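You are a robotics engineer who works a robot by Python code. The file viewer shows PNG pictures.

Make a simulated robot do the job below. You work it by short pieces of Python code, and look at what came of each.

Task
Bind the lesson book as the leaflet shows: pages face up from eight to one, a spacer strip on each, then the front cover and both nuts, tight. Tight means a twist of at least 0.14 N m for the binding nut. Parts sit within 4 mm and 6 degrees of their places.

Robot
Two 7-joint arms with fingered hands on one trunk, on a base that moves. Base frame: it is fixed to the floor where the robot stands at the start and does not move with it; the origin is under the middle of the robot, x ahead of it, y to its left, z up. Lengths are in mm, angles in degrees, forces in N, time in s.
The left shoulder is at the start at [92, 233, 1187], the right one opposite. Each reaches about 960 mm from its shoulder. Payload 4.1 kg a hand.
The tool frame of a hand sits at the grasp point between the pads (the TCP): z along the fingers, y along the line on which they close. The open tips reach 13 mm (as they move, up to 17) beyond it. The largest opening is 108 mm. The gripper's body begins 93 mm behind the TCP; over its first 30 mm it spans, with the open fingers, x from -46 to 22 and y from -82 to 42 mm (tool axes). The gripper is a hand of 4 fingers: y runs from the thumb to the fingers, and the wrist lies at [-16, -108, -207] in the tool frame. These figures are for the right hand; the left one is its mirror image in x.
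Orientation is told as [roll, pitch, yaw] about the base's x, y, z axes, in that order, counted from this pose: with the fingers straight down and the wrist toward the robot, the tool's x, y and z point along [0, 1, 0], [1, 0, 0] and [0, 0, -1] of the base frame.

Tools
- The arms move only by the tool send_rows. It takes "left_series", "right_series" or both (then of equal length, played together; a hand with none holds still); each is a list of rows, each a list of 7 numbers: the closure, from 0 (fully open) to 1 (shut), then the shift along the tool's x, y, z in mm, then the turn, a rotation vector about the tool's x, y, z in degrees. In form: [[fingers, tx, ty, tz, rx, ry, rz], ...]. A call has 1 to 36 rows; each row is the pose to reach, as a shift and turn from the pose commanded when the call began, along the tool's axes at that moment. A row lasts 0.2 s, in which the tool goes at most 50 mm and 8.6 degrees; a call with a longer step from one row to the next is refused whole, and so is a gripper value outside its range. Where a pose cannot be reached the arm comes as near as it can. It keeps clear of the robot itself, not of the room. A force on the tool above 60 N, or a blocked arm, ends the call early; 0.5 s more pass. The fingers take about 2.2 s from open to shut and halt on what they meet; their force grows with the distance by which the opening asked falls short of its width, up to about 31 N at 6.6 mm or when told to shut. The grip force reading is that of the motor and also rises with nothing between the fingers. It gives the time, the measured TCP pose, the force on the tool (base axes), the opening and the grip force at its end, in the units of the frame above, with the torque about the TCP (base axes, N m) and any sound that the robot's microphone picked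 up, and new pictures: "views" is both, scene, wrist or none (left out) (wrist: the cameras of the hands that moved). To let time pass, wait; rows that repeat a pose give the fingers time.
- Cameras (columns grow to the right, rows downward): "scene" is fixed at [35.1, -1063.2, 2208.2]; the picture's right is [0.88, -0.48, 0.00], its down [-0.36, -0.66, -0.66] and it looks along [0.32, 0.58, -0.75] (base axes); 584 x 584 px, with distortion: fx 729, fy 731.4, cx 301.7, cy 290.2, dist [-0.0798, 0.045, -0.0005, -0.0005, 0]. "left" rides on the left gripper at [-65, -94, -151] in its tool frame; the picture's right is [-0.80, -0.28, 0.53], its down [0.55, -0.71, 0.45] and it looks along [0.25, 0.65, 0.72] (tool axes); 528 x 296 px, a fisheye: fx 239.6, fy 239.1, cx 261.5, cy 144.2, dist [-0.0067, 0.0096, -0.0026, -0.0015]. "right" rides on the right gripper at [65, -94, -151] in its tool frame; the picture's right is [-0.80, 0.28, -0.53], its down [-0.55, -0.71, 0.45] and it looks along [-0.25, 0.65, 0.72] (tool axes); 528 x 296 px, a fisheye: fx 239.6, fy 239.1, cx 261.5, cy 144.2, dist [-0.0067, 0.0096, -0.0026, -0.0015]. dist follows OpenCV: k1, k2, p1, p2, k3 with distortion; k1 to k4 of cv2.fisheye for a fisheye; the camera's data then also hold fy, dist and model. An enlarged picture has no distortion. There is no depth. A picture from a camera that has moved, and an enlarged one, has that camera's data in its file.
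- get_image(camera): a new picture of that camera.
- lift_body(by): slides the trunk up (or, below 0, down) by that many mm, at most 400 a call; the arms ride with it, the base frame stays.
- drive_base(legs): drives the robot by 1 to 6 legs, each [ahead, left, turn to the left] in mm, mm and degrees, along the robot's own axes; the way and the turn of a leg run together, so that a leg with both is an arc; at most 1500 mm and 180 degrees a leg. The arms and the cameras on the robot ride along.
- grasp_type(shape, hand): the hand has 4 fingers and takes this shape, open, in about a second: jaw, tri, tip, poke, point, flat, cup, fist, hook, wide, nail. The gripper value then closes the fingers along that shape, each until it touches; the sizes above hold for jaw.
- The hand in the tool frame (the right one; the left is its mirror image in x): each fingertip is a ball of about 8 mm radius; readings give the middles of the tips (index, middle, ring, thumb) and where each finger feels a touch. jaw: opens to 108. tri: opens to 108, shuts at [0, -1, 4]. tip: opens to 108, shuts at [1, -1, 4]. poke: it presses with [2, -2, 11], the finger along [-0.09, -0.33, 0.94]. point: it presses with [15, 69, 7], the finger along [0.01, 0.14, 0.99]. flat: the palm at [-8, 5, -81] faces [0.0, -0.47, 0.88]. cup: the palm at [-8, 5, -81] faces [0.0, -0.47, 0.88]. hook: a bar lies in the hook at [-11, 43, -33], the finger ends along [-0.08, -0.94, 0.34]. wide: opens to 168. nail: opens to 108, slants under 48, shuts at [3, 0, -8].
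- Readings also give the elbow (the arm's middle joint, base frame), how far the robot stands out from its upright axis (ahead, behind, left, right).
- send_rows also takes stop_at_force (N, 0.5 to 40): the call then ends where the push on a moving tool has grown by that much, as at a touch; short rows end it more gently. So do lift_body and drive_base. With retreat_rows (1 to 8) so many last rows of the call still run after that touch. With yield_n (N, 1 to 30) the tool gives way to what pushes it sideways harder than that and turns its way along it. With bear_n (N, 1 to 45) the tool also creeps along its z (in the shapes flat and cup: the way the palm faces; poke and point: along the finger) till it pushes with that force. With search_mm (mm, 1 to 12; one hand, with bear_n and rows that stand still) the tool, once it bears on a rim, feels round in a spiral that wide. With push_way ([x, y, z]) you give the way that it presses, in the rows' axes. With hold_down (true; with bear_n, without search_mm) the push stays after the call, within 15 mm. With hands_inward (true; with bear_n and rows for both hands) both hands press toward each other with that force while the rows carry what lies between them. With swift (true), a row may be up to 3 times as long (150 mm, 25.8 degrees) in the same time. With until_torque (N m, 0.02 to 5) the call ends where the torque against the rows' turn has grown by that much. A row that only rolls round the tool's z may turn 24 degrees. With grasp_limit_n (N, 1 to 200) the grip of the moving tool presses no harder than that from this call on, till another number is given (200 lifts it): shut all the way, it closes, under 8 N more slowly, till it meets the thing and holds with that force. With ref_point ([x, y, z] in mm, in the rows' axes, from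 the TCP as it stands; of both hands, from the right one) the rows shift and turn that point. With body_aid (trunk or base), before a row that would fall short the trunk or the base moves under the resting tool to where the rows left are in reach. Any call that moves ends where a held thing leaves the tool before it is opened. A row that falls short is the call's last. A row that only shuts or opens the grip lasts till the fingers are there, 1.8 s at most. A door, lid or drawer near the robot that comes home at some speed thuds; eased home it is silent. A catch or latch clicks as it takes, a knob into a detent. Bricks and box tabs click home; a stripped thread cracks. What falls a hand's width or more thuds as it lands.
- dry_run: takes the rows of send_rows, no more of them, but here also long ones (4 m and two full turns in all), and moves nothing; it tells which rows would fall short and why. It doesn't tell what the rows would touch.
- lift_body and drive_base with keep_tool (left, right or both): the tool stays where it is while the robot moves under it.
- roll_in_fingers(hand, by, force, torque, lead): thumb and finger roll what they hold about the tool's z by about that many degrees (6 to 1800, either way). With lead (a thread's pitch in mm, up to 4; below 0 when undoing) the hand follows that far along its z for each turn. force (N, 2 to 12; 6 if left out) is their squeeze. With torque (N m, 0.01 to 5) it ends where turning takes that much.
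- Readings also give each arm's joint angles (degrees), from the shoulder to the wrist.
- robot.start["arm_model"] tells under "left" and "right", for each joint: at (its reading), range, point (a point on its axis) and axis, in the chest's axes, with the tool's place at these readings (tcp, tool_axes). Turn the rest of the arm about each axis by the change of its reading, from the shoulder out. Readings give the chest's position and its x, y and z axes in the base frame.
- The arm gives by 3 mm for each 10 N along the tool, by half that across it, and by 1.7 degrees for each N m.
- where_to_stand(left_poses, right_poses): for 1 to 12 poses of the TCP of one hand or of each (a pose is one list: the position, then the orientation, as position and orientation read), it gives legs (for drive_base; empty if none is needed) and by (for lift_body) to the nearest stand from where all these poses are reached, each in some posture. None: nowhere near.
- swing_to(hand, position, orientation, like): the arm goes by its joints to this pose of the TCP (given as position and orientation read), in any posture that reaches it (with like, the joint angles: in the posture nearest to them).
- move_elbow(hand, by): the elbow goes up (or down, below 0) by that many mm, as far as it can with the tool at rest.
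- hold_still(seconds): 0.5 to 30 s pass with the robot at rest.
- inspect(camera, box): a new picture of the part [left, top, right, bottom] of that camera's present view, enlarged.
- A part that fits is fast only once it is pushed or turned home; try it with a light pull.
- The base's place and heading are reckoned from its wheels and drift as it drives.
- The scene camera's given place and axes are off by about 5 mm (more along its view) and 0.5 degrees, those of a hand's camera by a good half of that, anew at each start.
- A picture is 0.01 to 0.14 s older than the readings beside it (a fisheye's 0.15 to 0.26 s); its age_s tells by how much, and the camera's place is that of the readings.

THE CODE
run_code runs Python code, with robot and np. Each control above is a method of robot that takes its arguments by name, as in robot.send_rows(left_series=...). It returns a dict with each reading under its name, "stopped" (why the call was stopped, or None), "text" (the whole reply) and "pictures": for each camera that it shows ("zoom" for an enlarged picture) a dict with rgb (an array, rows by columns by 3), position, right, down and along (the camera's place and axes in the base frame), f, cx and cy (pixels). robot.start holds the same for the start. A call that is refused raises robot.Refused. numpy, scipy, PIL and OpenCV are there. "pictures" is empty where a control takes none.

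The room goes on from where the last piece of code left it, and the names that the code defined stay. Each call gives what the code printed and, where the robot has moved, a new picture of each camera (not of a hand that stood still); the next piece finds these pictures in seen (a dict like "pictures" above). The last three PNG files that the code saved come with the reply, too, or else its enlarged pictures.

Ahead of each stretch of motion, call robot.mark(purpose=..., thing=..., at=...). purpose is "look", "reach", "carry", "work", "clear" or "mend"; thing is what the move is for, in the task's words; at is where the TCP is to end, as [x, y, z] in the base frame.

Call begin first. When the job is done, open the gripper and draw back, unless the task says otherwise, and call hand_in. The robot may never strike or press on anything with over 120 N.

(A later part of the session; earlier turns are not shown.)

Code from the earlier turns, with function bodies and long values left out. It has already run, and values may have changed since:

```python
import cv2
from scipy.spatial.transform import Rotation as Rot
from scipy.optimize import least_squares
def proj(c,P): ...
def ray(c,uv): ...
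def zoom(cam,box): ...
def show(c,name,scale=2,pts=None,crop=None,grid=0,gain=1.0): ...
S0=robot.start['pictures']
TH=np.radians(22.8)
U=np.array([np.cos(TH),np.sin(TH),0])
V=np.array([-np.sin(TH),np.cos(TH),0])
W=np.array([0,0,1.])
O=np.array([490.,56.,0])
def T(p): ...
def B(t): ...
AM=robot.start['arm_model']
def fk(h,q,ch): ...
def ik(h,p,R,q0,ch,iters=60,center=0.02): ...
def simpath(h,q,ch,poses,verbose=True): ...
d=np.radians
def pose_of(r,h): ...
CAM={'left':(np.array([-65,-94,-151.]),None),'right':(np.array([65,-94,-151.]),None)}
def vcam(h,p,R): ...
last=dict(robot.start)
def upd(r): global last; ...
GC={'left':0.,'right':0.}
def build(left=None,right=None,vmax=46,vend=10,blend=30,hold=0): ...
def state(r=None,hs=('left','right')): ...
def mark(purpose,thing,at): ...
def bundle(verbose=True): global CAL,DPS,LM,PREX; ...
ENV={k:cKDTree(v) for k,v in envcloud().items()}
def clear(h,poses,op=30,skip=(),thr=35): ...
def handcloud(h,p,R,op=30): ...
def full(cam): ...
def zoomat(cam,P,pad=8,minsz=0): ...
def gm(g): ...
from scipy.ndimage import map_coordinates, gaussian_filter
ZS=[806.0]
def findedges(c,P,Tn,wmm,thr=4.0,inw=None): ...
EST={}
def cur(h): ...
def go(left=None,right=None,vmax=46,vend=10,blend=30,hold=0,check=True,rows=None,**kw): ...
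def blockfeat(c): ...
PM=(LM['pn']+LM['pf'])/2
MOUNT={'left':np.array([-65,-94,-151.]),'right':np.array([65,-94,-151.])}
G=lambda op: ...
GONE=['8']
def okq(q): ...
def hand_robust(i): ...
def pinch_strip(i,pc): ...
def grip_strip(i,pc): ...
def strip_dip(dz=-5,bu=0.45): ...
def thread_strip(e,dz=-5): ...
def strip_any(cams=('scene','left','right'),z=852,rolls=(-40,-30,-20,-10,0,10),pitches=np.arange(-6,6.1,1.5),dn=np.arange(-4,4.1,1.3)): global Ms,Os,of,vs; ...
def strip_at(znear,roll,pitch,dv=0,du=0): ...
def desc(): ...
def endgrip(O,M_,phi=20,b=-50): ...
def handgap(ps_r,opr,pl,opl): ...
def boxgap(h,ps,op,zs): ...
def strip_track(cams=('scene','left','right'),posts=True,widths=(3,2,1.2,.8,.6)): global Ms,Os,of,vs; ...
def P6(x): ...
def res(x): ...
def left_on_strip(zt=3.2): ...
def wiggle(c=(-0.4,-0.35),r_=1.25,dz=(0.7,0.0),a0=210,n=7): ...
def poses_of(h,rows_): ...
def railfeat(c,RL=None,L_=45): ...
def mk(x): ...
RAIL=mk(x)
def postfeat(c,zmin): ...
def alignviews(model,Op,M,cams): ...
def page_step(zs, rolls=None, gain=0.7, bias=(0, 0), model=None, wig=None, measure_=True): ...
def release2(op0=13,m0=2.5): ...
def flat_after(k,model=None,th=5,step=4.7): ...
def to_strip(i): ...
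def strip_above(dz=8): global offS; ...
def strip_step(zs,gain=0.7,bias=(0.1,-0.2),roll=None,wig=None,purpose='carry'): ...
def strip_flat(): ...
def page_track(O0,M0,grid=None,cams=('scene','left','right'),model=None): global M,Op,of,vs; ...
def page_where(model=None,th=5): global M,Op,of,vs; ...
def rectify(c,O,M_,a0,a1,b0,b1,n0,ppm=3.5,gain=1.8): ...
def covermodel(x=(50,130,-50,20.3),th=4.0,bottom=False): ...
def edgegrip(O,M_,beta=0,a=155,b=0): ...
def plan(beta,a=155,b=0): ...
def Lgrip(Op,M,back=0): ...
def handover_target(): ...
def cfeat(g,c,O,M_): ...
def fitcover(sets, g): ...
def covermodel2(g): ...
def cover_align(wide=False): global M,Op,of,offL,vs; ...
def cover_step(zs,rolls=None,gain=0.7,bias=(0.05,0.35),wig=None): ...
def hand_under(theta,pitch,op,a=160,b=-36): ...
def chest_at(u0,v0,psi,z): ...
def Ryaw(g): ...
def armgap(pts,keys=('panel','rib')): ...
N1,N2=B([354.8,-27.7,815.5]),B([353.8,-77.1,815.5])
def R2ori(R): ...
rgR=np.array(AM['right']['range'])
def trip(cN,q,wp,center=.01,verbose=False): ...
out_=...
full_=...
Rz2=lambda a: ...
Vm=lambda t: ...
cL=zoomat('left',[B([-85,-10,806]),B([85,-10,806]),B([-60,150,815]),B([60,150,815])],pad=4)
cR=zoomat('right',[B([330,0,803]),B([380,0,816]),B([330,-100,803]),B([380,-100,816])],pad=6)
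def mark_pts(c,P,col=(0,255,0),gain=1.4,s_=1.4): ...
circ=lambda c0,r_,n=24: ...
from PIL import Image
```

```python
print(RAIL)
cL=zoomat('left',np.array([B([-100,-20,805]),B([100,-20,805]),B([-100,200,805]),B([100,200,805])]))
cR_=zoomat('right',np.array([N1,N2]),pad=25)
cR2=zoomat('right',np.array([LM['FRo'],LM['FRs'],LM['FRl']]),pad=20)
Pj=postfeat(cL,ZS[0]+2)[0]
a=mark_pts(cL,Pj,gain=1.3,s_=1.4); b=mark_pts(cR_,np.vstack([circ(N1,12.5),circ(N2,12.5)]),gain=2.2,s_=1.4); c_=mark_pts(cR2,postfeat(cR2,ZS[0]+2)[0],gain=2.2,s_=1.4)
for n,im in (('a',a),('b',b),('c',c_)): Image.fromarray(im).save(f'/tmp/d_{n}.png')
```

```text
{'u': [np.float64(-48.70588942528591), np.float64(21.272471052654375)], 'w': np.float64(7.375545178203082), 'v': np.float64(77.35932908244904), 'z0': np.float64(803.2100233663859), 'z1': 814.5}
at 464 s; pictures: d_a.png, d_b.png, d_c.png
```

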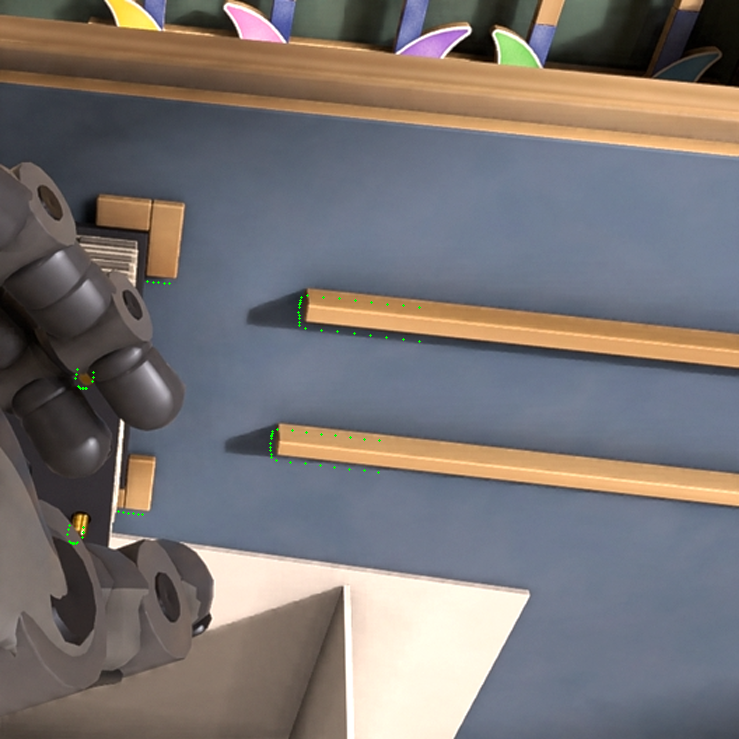

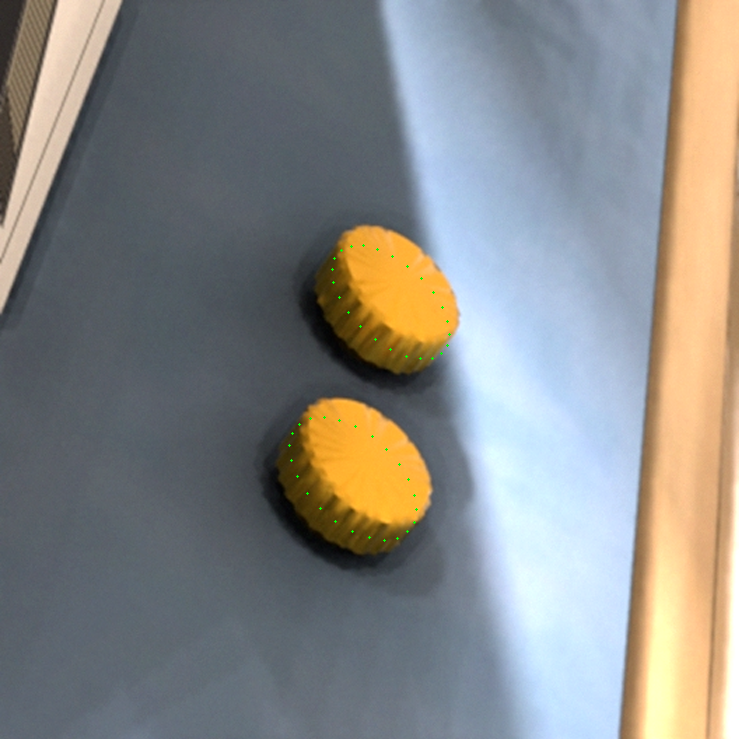

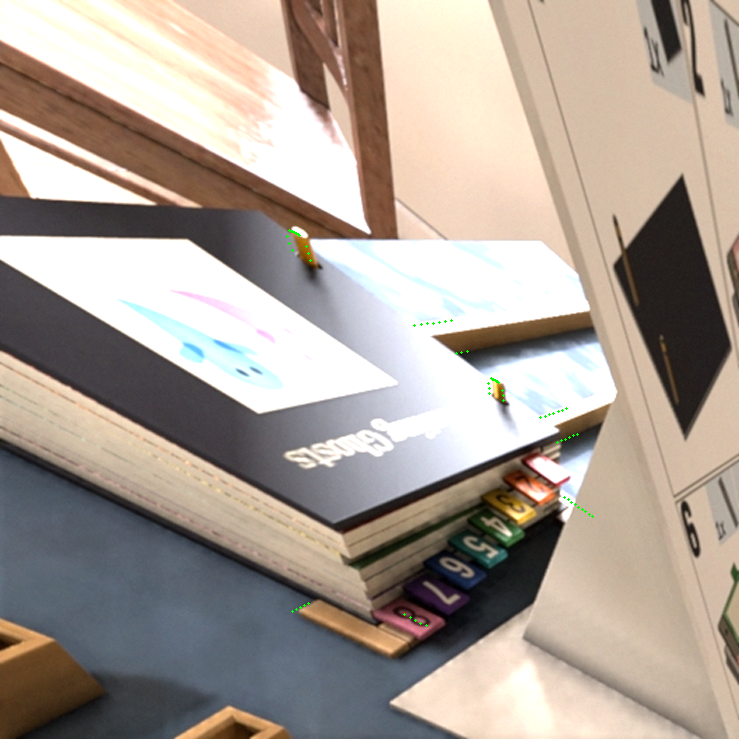

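```python
def yellow(c):
    a=c['rgb'].astype(float); return gaussian_filter((a[...,0]-a[...,2])/(a.sum(2)+12),0.8)
def contours(c,thr=0.16,minarea=300):
    y=yellow(c); big=cv2.resize(y,None,fx=3,fy=3,interpolation=cv2.INTER_CUBIC)
    cs,_=cv2.findContours((big>thr).astype(np.uint8),cv2.RETR_EXTERNAL,cv2.CHAIN_APPROX_NONE)
    return [(k[:,0]+.5)/3-.5 for k in cs if cv2.contourArea(k)>9*minarea]
def cylhull(c,top,r,h,ax=None):
    ax=W if ax is None else ax; e1=np.cross(ax,V); e1/=np.linalg.norm(e1); e2=np.cross(ax,e1); t=np.arange(72)*np.pi/36
    ring=r*(np.cos(t)[:,None]*e1+np.sin(t)[:,None]*e2)
    uv=proj(c,np.vstack([top+ring,top-h*ax+ring])); return uv[ConvexHull(uv).vertices]
from scipy.spatial import ConvexHull
def sdist(H,X):
    E=np.roll(H,-1,0)-H; n=np.c_[E[:,1],-E[:,0]]; n/=np.linalg.norm(n,axis=1)[:,None]
    return ((X[:,None]-H[None])*n[None]).sum(2).max(1)
cs=contours(cR_); print([(len(k),k.mean(0).round()) for k in cs])
NF={}
for nm,N in(('N1',N1),('N2',N2)):
    uv=proj(cR_,N)[0]; k=min(cs,key=lambda k:np.linalg.norm(k.mean(0)-uv))[::4]
    f=lambda x:sdist(cylhull(cR_,np.array([x[0],x[1],803+x[3]]),x[2],x[3]),k)
    s=least_squares(f,[N[0],N[1],12.5,12],loss='soft_l1'); NF[nm]=np.array([s.x[0],s.x[1],803+s.x[3]]); print(nm,T(NF[nm]).round(1),'r',s.x[2].round(2),'h',s.x[3].round(2),np.std(f(s.x)).round(2),T(N).round(1))
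# jig offset seen by the left camera
best=[]
Pw,Tw=railfeat(cL,L_=150); findedges(cL,Pw,Tw,1)
Pb,Tb=blockfeat(cL)
P0=np.vstack([Pw]);T0=np.vstack([Tw])
x=np.array([-2.,2.,0])
for w in(2.5,1.5,1):
    mv=lambda P,x:(P-PM)@Rot.from_euler('z',x[2],degrees=True).as_matrix().T+PM+x[0]*U+x[1]*V
    ok,e,nr,ppm=findedges(cL,mv(P0,x),T0,w)
    s=least_squares(lambda x:(((proj(cL,mv(P0[ok],x))-e[ok])*nr[ok]).sum(1)/ppm[ok]),x,loss='soft_l1',f_scale=.3); x=s.x; print(x.round(2),ok.sum(),np.std(s.fun).round(2))
Image.fromarray(mark_pts(cL,mv(np.vstack([P0,Pb,circ(LM['pn'],2.5,8),circ(LM['pf'],2.5,8)]),x))).save('/tmp/d_a.png')
```

```text
[(920, array([252., 340.])), (859, array([274., 214.])), (3569, array([494., 269.]))]
N1 [356.9 -16.8 812.8] r 12.87 h 9.78 0.88 [354.8 -27.7 815.5]
N2 [356.9 -66.8 812.8] r 12.94 h 9.75 0.81 [353.8 -77.1 815.5]
[-2.89  2.51  0.26] 52 0.59
[-3.01  2.44  0.26] 52 0.38
[-3.05  2.45  0.25] 52 0.37
at 464 s; pictures: d_a.png
```

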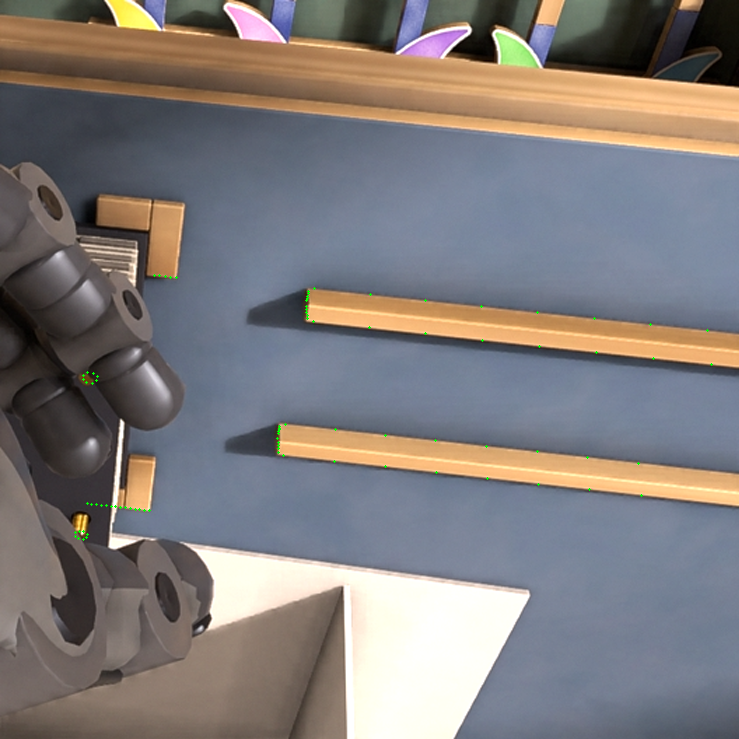

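```python
DR=x.copy(); drift=lambda P:mv(np.array(P,float),DR)
PN,PF=drift(LM['pn']),drift(LM['pf']); print(T(PN),T(PF))
ch=(np.array(last['chest position']),np.array(last['chest axes']).T)
qL=np.array(last['left_joint angles']); qR=np.array(last['right_joint angles'])
print(fk('left',qL,ch)[0],last['left_position'],fk('right',qR,ch)[0],last['right_position'])
skip=tuple('p'+x_ for x_ in GONE)
pL,RL_=cur('left'); rgL=np.array(AM['left']['range'])
rp=[(PN+[0,0,dz],Ryaw(g)) for dz in(0,30) for g in(25,40)]+[(PF+[0,0,dz],Ryaw(g)) for dz in(0,30) for g in(25,40)]
rng=np.random.default_rng(0); out=[]
c0=dict(S0['left'])
def leftpose(az,el,dist,col,row,roll):
    cp=(PN+PF)/2+dist*(np.cos(d(el))*(np.cos(d(az))*U+np.sin(d(az))*V)+np.sin(d(el))*W)
    dw=((PN+PF)/2-cp)/dist; dt=ray(vcam('left',np.zeros(3),np.eye(3)),(col,row))[1]
    R0=Rot.align_vectors([dw],[RL_@dt])[0].as_matrix()@RL_; R=Rot.from_rotvec(dw*d(roll)).as_matrix()@R0
    return cp-R@CAM['left'][0],R
import time as _t; t0=_t.time()
for i in range(5000):
    a=[rng.uniform(95,150),rng.uniform(12,26),rng.uniform(160,260),rng.uniform(320,470),rng.uniform(40,250),rng.uniform(-120,120)]
    p,R=leftpose(*a); uv=proj(vcam('left',p,R),np.array([PN,PF,PN+[0,0,30],PF+[0,0,30]]))
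    if uv[:,0].min()<295 or uv[:,0].max()>500 or uv[:,1].min()<15 or uv[:,1].max()>280: continue
    cl=clear('left',[(p,R)],op=22,skip=skip,thr=45)
    if cl: continue
    g=handgap(rp,26,(p,R),22).min()
    if g<60: continue
    ang=np.degrees(Rot.from_matrix(R@RL_.T).magnitude())
    out.append((np.linalg.norm(p-pL)+ang*4+a[2]*1.5+a[1]*6,a,p,R,g,ang))
out.sort(key=lambda o:o[0]); print(len(out),_t.time()-t0)
good=[]
for o in out[:60]:
    q,w=simpath('left',qL,ch,[('v',o[2],o[3])],verbose=False)
    if w<3: good.append((o,q)); print(round(o[0]),np.round(o[1]),T(o[2]).round(),'gap',o[4],'ang',round(o[5]),q.round(),round(np.minimum(q-rgL[:,0],rgL[:,1]-q).min()))
    if len(good)>11: break
```

```text
[-42.86   2.75 858.98] [ 37.27   3.2  858.98]
[364.01  26.33 988.29] [366.4, 29.3, 986.4] [ 935.04 -104.99  911.83] [937.0, -102.1, 908.5]
77 12.73488736152649
938 [137.  19. 239. 442. 218.  17.] [-163.  -22.  875.] gap 67.0 ang 85 [  86.   36. -138.  114.   39.   21. -127.] 9
952 [148.  13. 224. 445.  76.  45.] [-167.  -68.  896.] gap 62.0 ang 101 [  34.   42.  -85.   96.  -30.   36. -108.] 48
955 [127.  13. 232. 462. 192.  23.] [-175.    1.  883.] gap 77.0 ang 103 [  78.   37. -134.   93.    9.   48. -111.] 13
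972 [127.  12. 227. 457. 156.  43.] [-171.   -2.  873.] gap 80.0 ang 108 [  67.   40. -120.   88.   -5.   48. -115.] 27
975 [131.  17. 251. 439. 164.  38.] [-168.   -1.  892.] gap 69.0 ang 97 [  73.   43. -127.  101.    7.   35. -116.] 20
977 [119.  14. 241. 467. 175.  28.] [-177.   28.  912.] gap 66.0 ang 111 [  76.   37. -130.   82.    0.   67. -102.] 17
980 [108.  15. 237. 441. 132.  56.] [-147.   45.  933.] gap 62.0 ang 117 [  72.   33. -123.   69.   -3.   81. -103.] 24
991 [112.  18. 213. 453. 156.  57.] [-157.   22.  894.] gap 67.0 ang 117 [  77.   32. -129.   76.   -4.   67. -109.] 18
995 [133.  13. 247. 462. 138.  41.] [-190.   -5.  884.] gap 78.0 ang 106 [  61.   45. -114.   93.  -10.   45. -113.] 33
998 [123.  13. 254. 448. 212.  26.] [-177.   32.  869.] gap 97.0 ang 102 [  81.   36. -138.   91.    9.   47. -114.] 9
1007 [107.  15. 236. 459.  91.  70.] [-159.   59.  958.] gap 62.0 ang 127 [  67.   31. -115.   60.   -7.   97. -103.] 18
1011 [132.  24. 258. 434. 186.  42.] [-169.    5.  887.] gap 72.0 ang 92 [  87.   39. -139.  112.   27.   21. -128.] 8
at 464 s; pictures: none, as the robot has not moved
```

```python
out2=[]; t0=_t.time()
for i in range(9000):
    a=[rng.uniform(112,142),rng.uniform(15,27),rng.uniform(190,255),rng.uniform(380,470),rng.uniform(120,255),rng.uniform(-30,60)]
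    p,R=leftpose(*a); ang=np.degrees(Rot.from_matrix(R@RL_.T).magnitude())
    if ang>95: continue
    uv=proj(vcam('left',p,R),np.array([PN,PF,PN+[0,0,30],PF+[0,0,30]]))
    if uv[:,0].min()<300 or uv[:,0].max()>500 or uv[:,1].min()<15 or uv[:,1].max()>280: continue
    if clear('left',[(p,R)],op=22,skip=skip,thr=40): continue
    g=handgap(rp,26,(p,R),22).min()
    if g<50: continue
    out2.append((np.linalg.norm(p-pL)+ang*4+a[2]*1.5+a[1]*6,a,p,R,g,ang))
out2.sort(key=lambda o:o[0]); print(len(out2),_t.time()-t0)
good=[]
for o in out2[:50]:
    q,w=simpath('left',qL,ch,[('v',o[2],o[3])],verbose=False)
    m_=np.minimum(q-rgL[:,0],rgL[:,1]-q).min()
    if w<3: good.append((o,q)); print(len(good)-1,round(o[0]),np.round(o[1]),T(o[2]).round(),'gap',o[4],'ang',round(o[5]),q.round(),round(m_),'wr',T(o[2]+o[3]@[16,-108,-207]).round())
    if len(good)>15: break
```

```text
183 15.961499691009521
0 904 [136.  19. 193. 469. 202.  15.] [-149.  -55.  883.] gap 51.0 ang 92 [  87.   29. -140.  106.   34.   33. -118.] 7 wr [-206.  145.  991.]
1 905 [126.  16. 254. 381. 231.  10.] [-129.   19.  880.] gap 50.0 ang 81 [  90.   32. -145.  105.   43.   35. -116.] 2 wr [-212.  200. 1003.]
2 905 [139.  17. 222. 447. 203.  15.] [-151.  -42.  878.] gap 56.0 ang 86 [  77.   38. -130.  111.   29.   21. -120.] 17 wr [-242.  144.  986.]
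3 905 [136.  16. 231. 454. 210.   4.] [-161.  -31.  902.] gap 50.0 ang 89 [  86.   35. -140.  108.   33.   37. -114.] 7 wr [-231.  172.  996.]
4 912 [141.  18. 204. 467. 195.  19.] [-152.  -57.  874.] gap 60.0 ang 89 [  79.   35. -132.  110.   29.   21. -121.] 15 wr [-232.  132.  985.]
5 915 [140.  15. 245. 431. 191.  20.] [-156.  -28.  880.] gap 59.0 ang 84 [  67.   45. -120.  110.   14.   17. -115.] 27 wr [-269.  152.  978.]
6 915 [127.  17. 228. 420. 231.  14.] [-144.   -5.  874.] gap 51.0 ang 88 [  91.   28. -146.  104.   38.   36. -118.] 1 wr [-203.  183. 1000.]
7 917 [134.  20. 204. 458. 213.  17.] [-150.  -41.  881.] gap 52.0 ang 91 [  91.   27. -144.  107.   39.   34. -120.] 3 wr [-203.  152. 1002.]
8 917 [138.  19. 207. 467. 213.  14.] [-157.  -48.  877.] gap 61.0 ang 90 [  88.   30. -141.  110.   40.   28. -124.] 6 wr [-219.  143.  996.]
9 917 [134.  19. 209. 456. 212.  17.] [-153.  -37.  878.] gap 56.0 ang 91 [  89.   29. -142.  107.   36.   32. -121.] 5 wr [-211.  156.  997.]
10 918 [134.  21. 194. 461. 208.  21.] [-147.  -47.  874.] gap 53.0 ang 92 [  91.   26. -143.  107.   39.   31. -122.] 4 wr [-200.  143.  998.]
11 919 [132.  18. 209. 467. 219.  10.] [-162.  -32.  888.] gap 57.0 ang 95 [  90.   28. -145.  103.   29.   42. -112.] 2 wr [-199.  171.  998.]
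12 921 [139.  20. 199. 470. 195.  21.] [-152.  -56.  878.] gap 55.0 ang 91 [  85.   31. -137.  110.   34.   25. -122.] 10 wr [-218.  136.  995.]
13 922 [141.  17. 235. 468. 209.   3.] [-171.  -42.  904.] gap 51.0 ang 88 [  85.   36. -139.  113.   35.   32. -117.] 8 wr [-244.  157. 1002.]
14 923 [135.  16. 252. 431. 179.  20.] [-158.  -13.  903.] gap 52.0 ang 88 [  74.   44. -127.  108.   19.   30. -114.] 20 wr [-256.  182.  988.]
15 923 [140.  16. 233. 458. 172.  19.] [-164.  -40.  898.] gap 56.0 ang 90 [  71.   43. -125.  108.   14.   27. -113.] 22 wr [-256.  159.  981.]
at 464 s; pictures: none, as the robot has not moved
```

```python
oL=good[5][0]; VL=(GC['left'],oL[2],oL[3])
N1o=B([356.9,-19,815]); N2o=B([356.9,-69,815])
wr=[(G(42),B([355,-105,872]),Ryaw(12))]
wl=[VL]
rows=build(wl,wr,46,10,30,2)
print(len(rows['left_series']),robot.dry_run(**rows)['text'])
pl=poses_of('left',rows['left_series']); pr_=poses_of('right',rows['right_series'])
print(clear('left',pl,22,skip,60),clear('right',pr_,60,skip,60))
print('min z of left cloud',min((handcloud('left',p_,R_,22)[0][:,2]-handcloud('left',p_,R_,22)[1]).min() for p_,R_ in pl))
print(trip(ch,qR,[('s',*cur('right')),('a',wr[0][1],wr[0][2]),('b',N1o+[0,0,25],Ryaw(12)),('c',N1o,Ryaw(12))],verbose=True))
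q=qL
for p_,R_ in pl:
    q,ep,er,pts=ik('left',p_,R_,q,ch,iters=10); print(q.round(),round(ep,1),T(pts[3]).round(),T(pts[5]).round())
```

```text
16 every row is in reach
left fingertips at the last pose, as now bent (base frame): [[363.0, -33.0, 858.0], [357.0, -48.0, 868.0], [347.0, -59.0, 877.0], [366.0, -21.0, 897.0]]
right fingertips at the last pose, as now bent (base frame): [[847.0, 164.0, 870.0], [870.0, 102.0, 924.0], [888.0, 102.0, 932.0], [879.0, 46.0, 871.0]]
{'table': 46} {'table': 56}
min z of left cloud 826.1087932766513
s [ 32  89 -57  91 110 -30 -36] 0.0 arm 230 elbow [  77 -601 1286]
a [ 48  63 -62  73  95 -38 -24] 0.0 arm 107 elbow [ 124 -447 1197]
b [ 54  48 -62  57  94 -39 -27] 0.0 arm 43 elbow [ 116 -352 1164]
c [ 52  45 -59  51  94 -39 -32] 0.0 arm 25 elbow [ 108 -338 1147]
(array([ 52.32,  44.84, -59.38,  51.43,  94.05, -39.36, -31.74]), 25, -29, 51, 91, 49, np.float64(0.0))
[  56.   27.  -88.  139.   22. -100.  -66.] 0.0 [-404.  244. 1104.] [-255.  -56. 1163.]
[ 56.  31. -90. 140.  19. -93. -69.] 0.0 [-422.  258. 1112.] [-268.  -42. 1154.]
[ 55.  35. -93. 141.  16. -83. -73.] 0.0 [-449.  272. 1116.] [-283.  -23. 1141.]
[ 53.  39. -94. 140.  13. -73. -79.] 0.0 [-477.  283. 1119.] [-294.   -3. 1127.]
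[ 52.  43. -95. 139.  12. -62. -85.] 0.0 [-503.  292. 1124.] [-303.   18. 1112.]
[ 51.  46. -96. 137.  12. -51. -90.] 0.0 [-523.  299. 1131.] [-308.   39. 1096.]
[ 52.  49. -98. 135.  12. -40. -96.] 0.0 [-536.  305. 1141.] [-310.   60. 1079.]
[  53.   50. -100.  132.   14.  -29. -102.] 0.0 [-540.  311. 1153.] [-309.   80. 1061.]
[  56.   51. -105.  128.   16.  -18. -107.] 0.0 [-535.  315. 1167.] [-304.  100. 1042.]
[  60.   50. -110.  123.   17.   -7. -110.] 0.0 [-520.  319. 1182.] [-297.  118. 1023.]
[  63.   49. -115.  118.   15.    3. -112.] 0.0 [-501.  319. 1193.] [-287.  133. 1005.]
[  65.   47. -117.  114.   12.   11. -111.] 0.0 [-487.  317. 1195.] [-279.  143.  991.]
[  65.   46. -118.  110.    9.   15. -109.] 0.0 [-480.  314. 1193.] [-273.  149.  982.]
[  64.   45. -118.  108.    5.   18. -107.] 0.0 [-480.  313. 1189.] [-269.  152.  978.]
[  64.   46. -117.  108.    2.   18. -104.] 0.0 [-483.  313. 1185.] [-269.  152.  978.]
[  63.   46. -116.  107.   -1.   19. -101.] 0.0 [-486.  312. 1181.] [-269.  152.  978.]
at 464 s; pictures: scene
```

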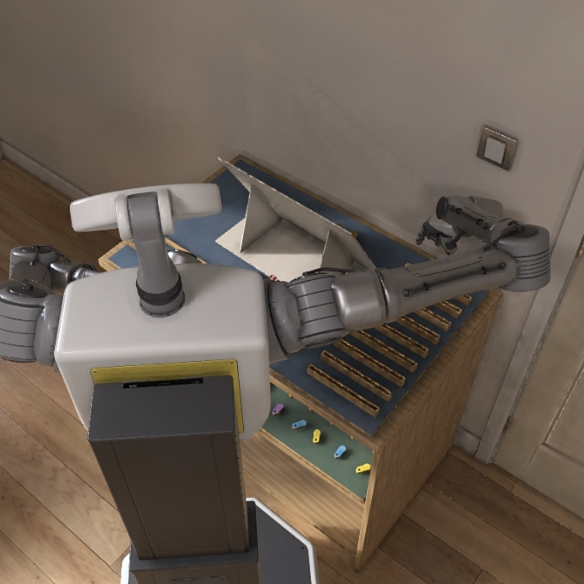

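```python
mark('reach','first binding nut',N1o)
r=go(rows=rows,views='wrist')
print('elbow',T(r['right_elbow']).round(),T(r['left_elbow']).round(),r['chest position'])
cR_=zoomat('right',np.array([N1o,N2o]),pad=25)
cL=zoomat('left',np.array([PN,PF]),pad=25)
Image.fromarray(mark_pts(cR_,np.vstack([circ(N1o,12.9),circ(N2o,12.9)]),gain=2)).save('/tmp/d_b.png')
Image.fromarray(mark_pts(cL,np.vstack([circ(PN,2.5,8),circ(PF,2.5,8)]))).save('/tmp/d_a.png')
```

```text
t 467.6 rows 16 stopped None []
left T [-155.6  -27.1  879.1] ori [90.7, 58.1, -111.6] F [0.2, 0.4, 0.6] tq [0.03, 0.03, 0.02] open 21.8 grip 0.0 q [  68   44 -122  113   23   15 -123]
right T [ 356.9 -105.   872.3] ori [0.0, 0.0, 101.4] F [-0.2, -0.5, -0.6] tq [-0.02, -0.01, -0.02] open 41.0 grip 0.1 q [ 49  64 -63  75  96 -36 -23]
elbow [ 125. -450. 1204.] [-463.  313. 1208.] [174.3, -376.6, 1289.3]
at 468 s; pictures: scene, right, left, d_b.png, d_a.png
```

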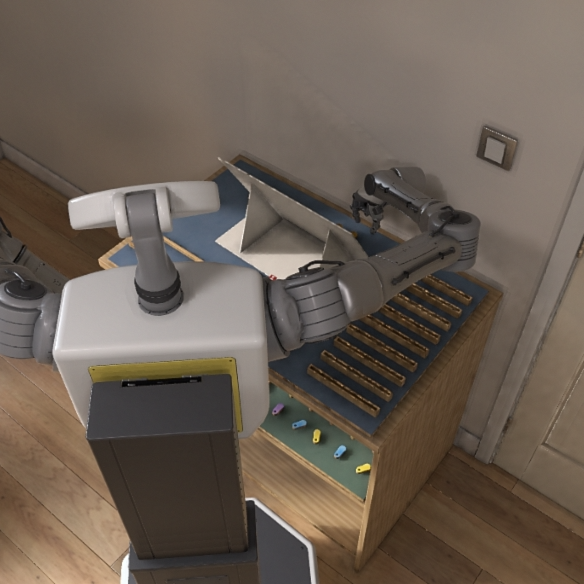

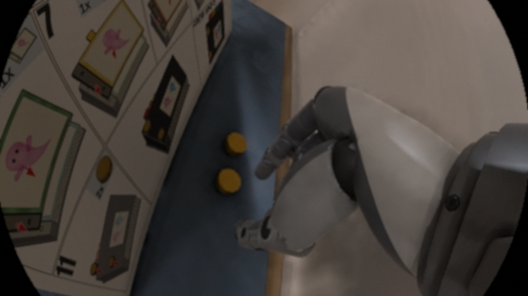

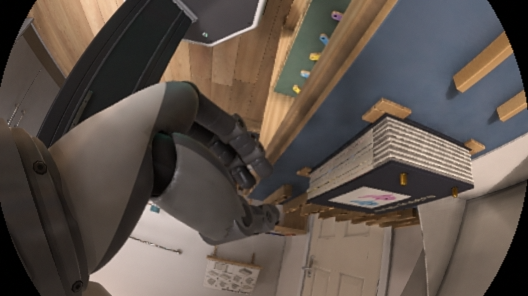

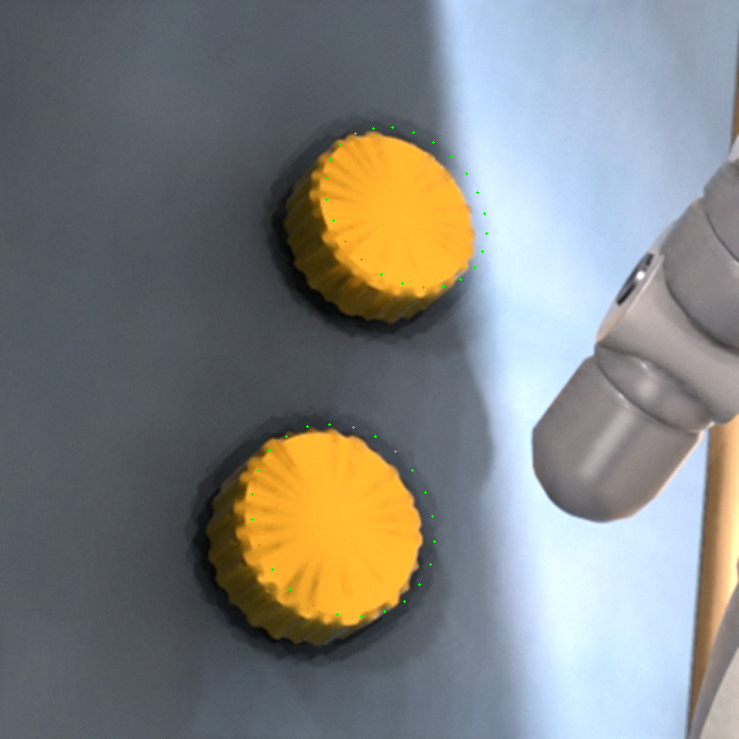

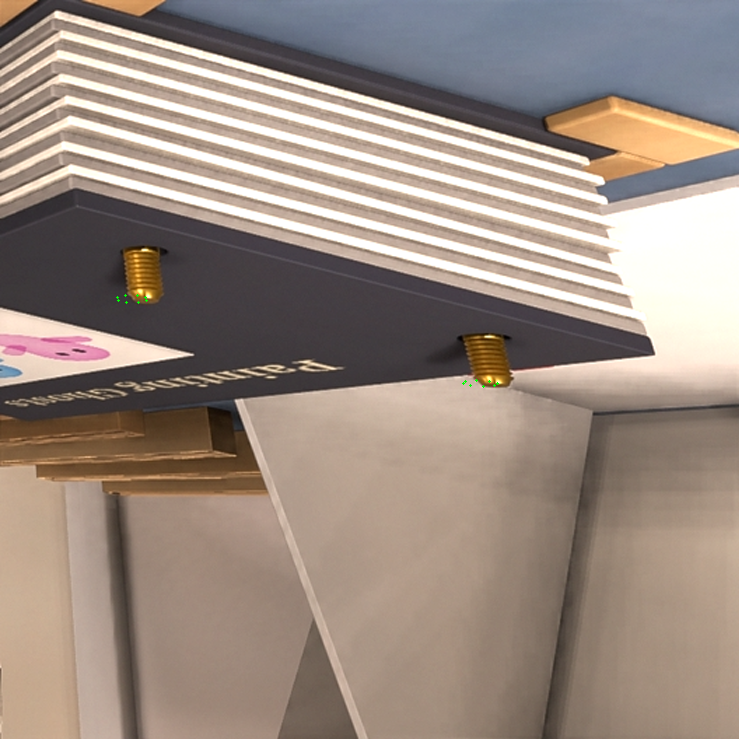

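```python
cs=contours(cR_); print([(len(k),k.mean(0).round()) for k in cs])
NG={}
for nm,N in(('N1',N1o),('N2',N2o)):
    uv=proj(cR_,N)[0]; k=min(cs,key=lambda k:np.linalg.norm(k.mean(0)-uv))[::4]
    for zb in(803,805):
        f=lambda x:sdist(cylhull(cR_,np.array([x[0],x[1],zb+x[3]]),x[2],x[3]),k)
        s=least_squares(f,[N[0],N[1],12.5,12],loss='soft_l1'); P=np.array([s.x[0],s.x[1],zb+s.x[3]]); print(nm,zb,T(P).round(1),'r',s.x[2].round(2),'h',s.x[3].round(2),np.std(f(s.x)).round(2))
        if zb==803: NG[nm]=P
c=zoom('right',[40,40,240,296]); show(c,'/tmp/d_a.png',1.6,gain=2.0)
```

```text
[(1331, array([225., 383.])), (1227, array([512., 395.])), (1144, array([270., 162.]))]
N1 803 [356.2 -18.9 812.2] r 12.98 h 9.2 1.03
N1 805 [355.5 -20.3 814.1] r 12.86 h 9.12 1.03
N2 803 [356.3 -68.8 812.2] r 12.95 h 9.19 1.61
N2 805 [355.6 -69.8 814.1] r 12.83 h 9.1 1.61
at 468 s; pictures: d_a.png
```

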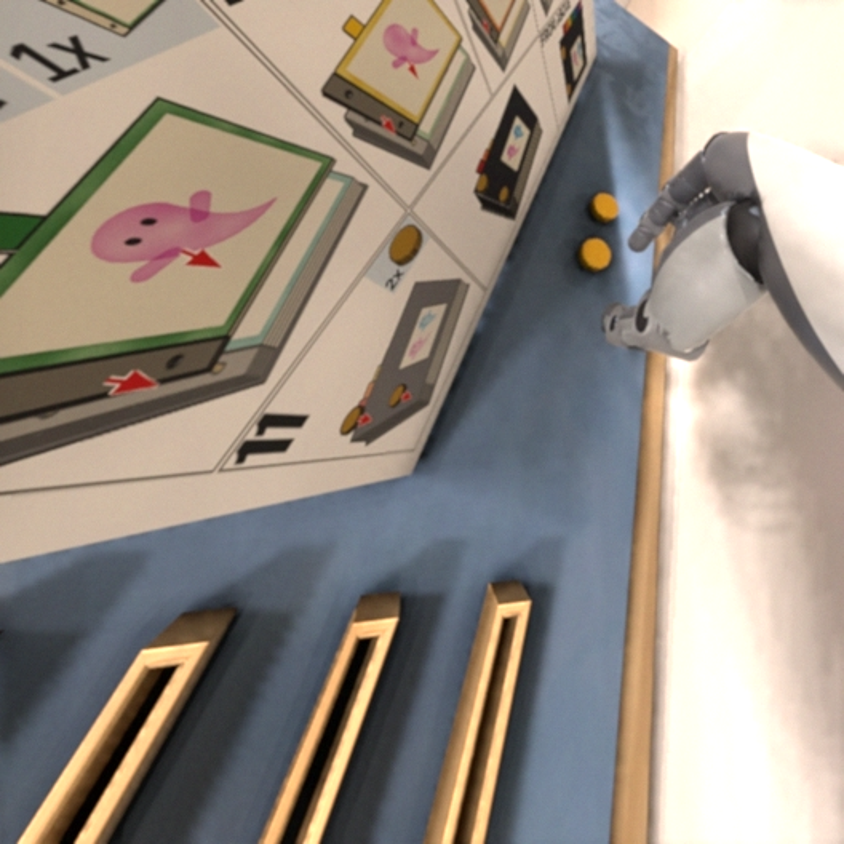

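```python
ch=(np.array(last['chest position']),np.array(last['chest axes']).T); qR=np.array(last['right_joint angles'])
print(last['right_fingertips'],last['right_opening'])
N1o=B([356.0,-19.4,812.5]); N2o=B([356.1,-69.3,812.5])
for g in(-12,-5,0,6,12):
    res=trip(ch,qR,[('s',*cur('right')),('b',N1o+[0,0,25],Ryaw(g)),('c',N1o+[0,0,2],Ryaw(g))])
    c_,r_=handcloud('right',N1o,Ryaw(g),36)
    print(g,res[0].round(),res[1:],'wall gap',round(468-(np.array([T(p_)[0] for p_ in c_])+r_).max()),clear('right',[(N1o+[0,0,2],Ryaw(g))],36,skip+('table',),80))
```

```text
[[0.0, 28.3, 4.5], [-9.0, -4.6, -50.4], [-27.0, -8.7, -60.2], [-1.7, -28.8, 4.1]] 41.0
-12 [ 56.  33. -33.  28.  90. -65. -74.] (-4, -37, 18, 74, 16, np.float64(17.8)) wall gap 12 {'panel': 41, 'rib': 69}
-5 [ 59.  32. -40.  19.  97. -60. -73.] (2, -37, 19, 74, 17, np.float64(2.1)) wall gap 25 {'panel': 44, 'rib': 58}
0 [ 55.  39. -52.  37. 102. -51. -58.] (12, -37, 37, 74, 35, np.float64(0.0)) wall gap 34 {'panel': 46, 'rib': 52}
6 [ 53.  43. -56.  46.  99. -44. -44.] (22, -37, 46, 74, 44, np.float64(0.0)) wall gap 45 {'panel': 43, 'rib': 45}
12 [ 52.  45. -60.  52.  94. -39. -31.] (27, -37, 52, 74, 50, np.float64(0.0)) wall gap 57 {'panel': 36, 'rib': 41}
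at 468 s; pictures: none, as the robot has not moved
```

```python
r=go(right=[(G(36),N1o+[0,0,22],Ryaw(12))],hold=2,views='wrist')
print('elbow',T(r['right_elbow']).round(),r['chest position'],r['right_fingertips'])
ch=(np.array(last['chest position']),np.array(last['chest axes']).T); qR=np.array(last['right_joint angles'])
print('armgap',armgap(fk('right',qR,ch)[2]))
def fitnut(c,N,zb=803.2,r0=None,h0=None):
    cs=contours(c); uv=proj(c,N)[0]; k=min(cs,key=lambda k:np.linalg.norm(k.mean(0)-uv))[::4]
    f=lambda x:sdist(cylhull(c,np.array([x[0],x[1],zb+(h0 or x[3])]),r0 or x[2],h0 or x[3]),k)
    s=least_squares(f,[N[0],N[1],13,9.5],loss='soft_l1'); P=np.array([s.x[0],s.x[1],zb+(h0 or s.x[3])]); print(T(P).round(1),'r',s.x[2].round(2),'h',s.x[3].round(2),np.std(f(s.x)).round(2)); return P
tipsw=lambda h='right':pose_of(last,h)[0]+np.array(last[h+'_fingertips'])@pose_of(last,h)[1].T
cR_=zoomat('right',np.array([N1o,N2o,*tipsw()[[0,3]]]),pad=25)
a=fitnut(cR_,N1o); b=fitnut(cR_,N2o); print([T(t_).round(1) for t_ in tipsw()[[0,3]]])
def ballring(c,P,r_=8):
    v=P-c['position']; v/=np.linalg.norm(v); e1=np.cross(v,U); e1/=np.linalg.norm(e1); e2=np.cross(v,e1); t=np.arange(24)*np.pi/12
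    return P+r_*(np.cos(t)[:,None]*e1+np.sin(t)[:,None]*e2)
Image.fromarray(mark_pts(cR_,np.vstack([circ(a,13),circ(b,13),*[ballring(cR_,t_) for t_ in tipsw()[[0,3]]]]),gain=2)).save('/tmp/d_b.png')
```

```text
t 469.1 rows 7 stopped None []
right T [357.8 -19.4 834.7] ori [0.1, 0.0, 101.4] F [0.7, -0.2, 0.3] tq [-0.02, 0.01, 0.02] open 37.0 grip 0.0 q [ 54  50 -65  58  95 -37 -26]
elbow [ 120. -354. 1170.] [174.1, -376.6, 1285.8] [[-0.3, 24.4, 3.6], [-9.0, -4.6, -50.4], [-26.5, -8.0, -59.5], [-1.6, -27.0, 3.2]]
armgap 46.484238239890615
[355.1 -22.2 814.6] r 12.0 h 11.43 2.15
[355.1 -22.2 814.6] r 12.0 h 11.43 2.15
[array([363.2,   4.4, 831.1]), array([353.6, -46.1, 831.5])]
at 469 s; pictures: scene, right, d_b.png
```

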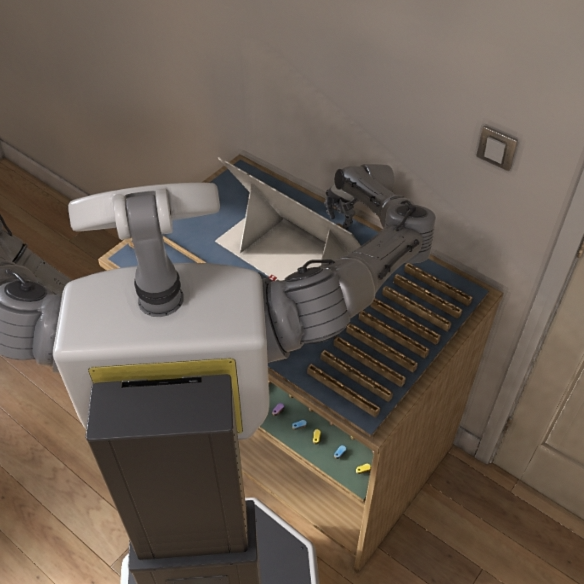

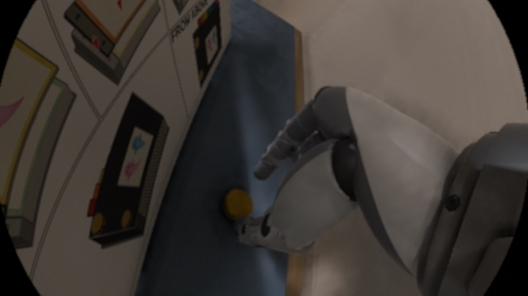

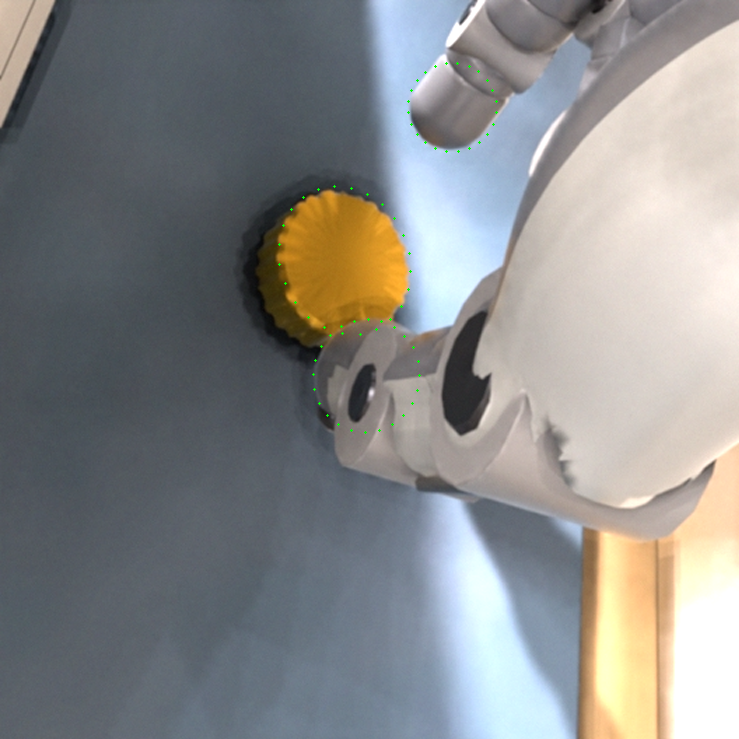

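```python
def nutpts(c,N,pad=1.5):
    cs=contours(c); uv=proj(c,N)[0]; k=min(cs,key=lambda k:np.linalg.norm(k.mean(0)-uv))[::4]
    m=np.ones(len(k),bool)
    for t_ in tipsw()[[0,3]]:
        H=proj(c,ballring(c,t_,8+pad)); H=H[ConvexHull(H).vertices]; m&=sdist(H,k)>0
    return k[m]
def fitnut(c,N,zb=803.2,r0=None,h0=None,k=None):
    k=nutpts(c,N) if k is None else k
    f=lambda x:sdist(cylhull(c,np.array([x[0],x[1],zb+(h0 or x[3])]),r0 or x[2],h0 or x[3]),k)
    s=least_squares(f,[N[0],N[1],13,9.5],loss='soft_l1'); P=np.array([s.x[0],s.x[1],zb+(h0 or s.x[3])]); print(T(P).round(1),'r',s.x[2].round(2),'h',s.x[3].round(2),np.std(f(s.x)).round(2),len(k)); return P
a=fitnut(cR_,N1o); a=fitnut(cR_,N1o,r0=12.95,h0=9.3); fitnut(cR_,N1o,zb=805,r0=12.9,h0=9.3)
p,R=pose_of(last,'right'); print('nut in tool',R.T@(a-p),'cmd-est',T(cur('right')[0]))
H=cylhull(cR_,a,12.95,9.3); im=mark_pts(cR_,circ(a,12.95,36),gain=2,s_=1.6)
for x_,y_ in (H+.5)*1.6-.5: cv2.circle(im,(int(round(x_)),int(round(y_))),1,(255,0,0),-1)
Image.fromarray(im[150:500,230:580]).resize((875,875)).save('/tmp/d_b.png')
```

```text
[356.1 -21.9 811.7] r 12.92 h 8.47 1.1 194
[355.9 -22.  812.5] r 13.0 h 9.5 1.13 194
[355.1 -22.8 814.3] r 13.0 h 9.5 1.16 194
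nut in tool [ 1.23 -3.02 22.2 ] cmd-est [356.79 -19.38 834.59]
at 469 s; pictures: d_b.png
```

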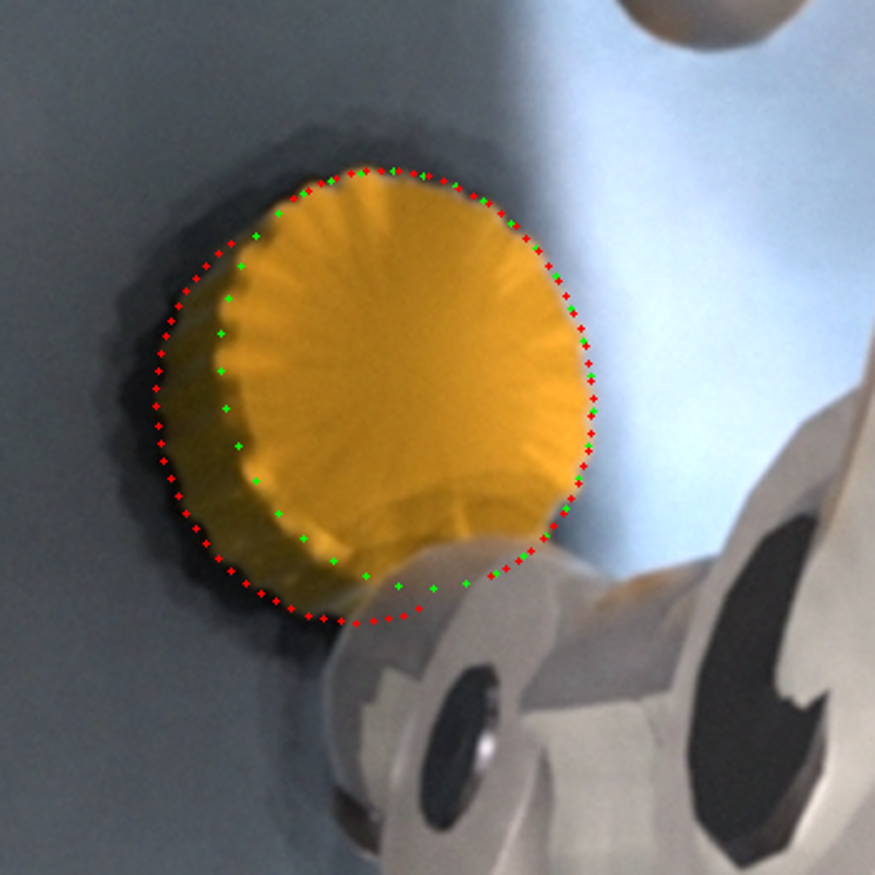

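```python
def rel(h,rows_,**kw):
    r=upd(robot.send_rows(**{h+'_series':[list(map(float,x_)) for x_ in rows_]},**kw)); GC[h]=rows_[-1][0]; EST.pop(h,None)
    print('t',r['time_s'],'stopped',r['stopped'],[ln for ln in r['text'].split('\n') if any(w in ln for w in('sound','short','touch','heard','thud','click','feel','felt','sank','went'))]); state(r,[h]); print(r[h+'_fingertips']); return r
g=GC['right']
r=rel('right',[[g,2.2,-2.3,9,0,0,0],[g,2.5,-2.6,15.5,0,0,0],[g,2.5,-2.6,19,0,0,0],[g,2.5,-2.6,19,0,0,0],[g,2.5,-2.6,19,0,0,0]],views='wrist')
print([T(t_).round(1) for t_ in tipsw()[[0,3]]],'elbow',T(r['right_elbow']).round())
cR_=zoomat('right',np.array([N1o,*tipsw()[[0,3]]]),pad=25)
a=fitnut(cR_,N1o,r0=12.95,h0=9.3); p,R=pose_of(last,'right'); print('nut in tool',R.T@(a-p))
Image.fromarray(mark_pts(cR_,np.vstack([circ(a,13),*[ballring(cR_,t_) for t_ in tipsw()[[0,3]]]]),gain=2)).save('/tmp/d_b.png')
```

```text
t 470.2 stopped None []
right T [353.1 -20.6 815. ] ori [0.0, 0.0, 101.3] F [0.3, -0.7, 0.1] tq [-0.01, 0.0, -0.02] open 37.0 grip 0.0 q [ 53  48 -65  57  95 -36 -27]
[[-0.3, 24.4, 3.6], [-9.0, -4.6, -50.4], [-26.5, -8.0, -59.5], [-1.6, -27.0, 3.2]]
[array([358.6,   3.2, 811.4]), array([348.9, -47.3, 811.8])] elbow [ 111. -352. 1159.]
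[355.2 -21.6 812.5] r 13.0 h 9.5 2.85 370
nut in tool [-2.28 -0.59  2.5 ]
at 470 s; pictures: scene, right, d_b.png
```

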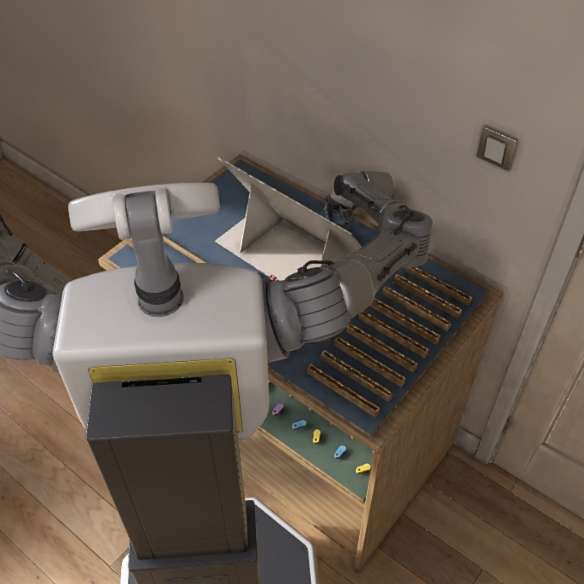

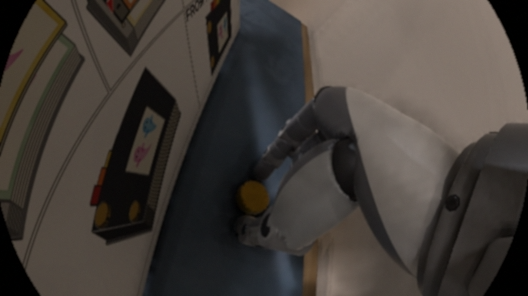

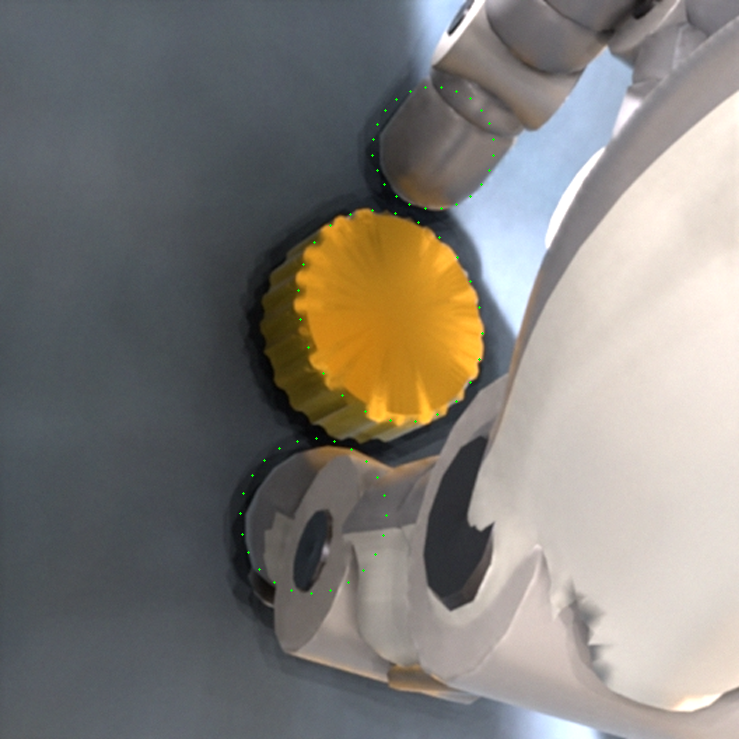

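```python
g=GC['right']
r=rel('right',[[g,0,0,0,0,0,0]]*2+[[1,0,0,0,0,0,0]],bear_n=1.5,grasp_limit_n=10,views='wrist')
print(r['text'][:200]); print([k for k in r.keys()])
print([T(t_).round(1) for t_ in tipsw()[[0,3]]])
cR_=zoomat('right',np.array([N1o,*tipsw()[[0,3]]]),pad=25)
a=fitnut(cR_,N1o,r0=12.95,h0=9.3); p,R=pose_of(last,'right'); print('nut in tool',R.T@(a-p))
Image.fromarray(mark_pts(cR_,np.vstack([circ(a,13),*[ballring(cR_,t_) for t_ in tipsw()[[0,3]]]]),gain=2)).save('/tmp/d_b.png')
```

```text
t 472.3 stopped None ['right_touch: [[0.3, 11.6, 4.2], -, -, [0.1, -13.5, 3.3]]']
right T [353.  -20.5 814.7] ori [0.0, 0.0, 101.3] F [0.4, 0.3, 0.5] tq [0.0, 0.04, -0.02] open 21.7 grip 9.7 q [ 53  48 -65  57  95 -36 -27]
[[-0.2, 15.6, 4.0], [-8.3, -3.5, -56.5], [-27.4, -8.1, -65.6], [-0.8, -19.7, 3.4]]
time_s: 472.3
left_position: [358.7, -28.8, 879.3]
left_orientation: [90.7, 58.1, -111.6]
left_contact_force: [0.3, -0.4, -0.6]
left_mean force: [0.07, 0.14, 0.06]
left_ft_torque: [-0.01, -0.02, -0.01
['stopped', 'text', 'time_s', 'left_position', 'left_orientation', 'left_contact_force', 'left_mean force', 'left_ft_torque', 'left_opening', 'left_gripper_force', 'left_shape', 'left_fingertips', 'left_joint angles', 'left_elbow', 'right_position', 'right_orientation', 'right_contact_force', 'right_mean force', 'right_ft_torque', 'right_opening', 'right_gripper_force', 'right_shape', 'right_fingertips', 'right_touch', 'right_joint angles', 'right_elbow', "right joints allow a turn about the tool's z of", 'trunk travel left (down, up)', 'robot x, y, heading', 'stands out', 'chest position', 'chest axes', 'pictures']
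[array([356.5,  -5.3, 810.7]), array([349.6, -40. , 811.3])]
[355.4 -20.9 812.5] r 13.0 h 9.5 5.15 255
nut in tool [-2.41  0.18  2.2 ]
at 472 s; pictures: scene, right, d_b.png
```

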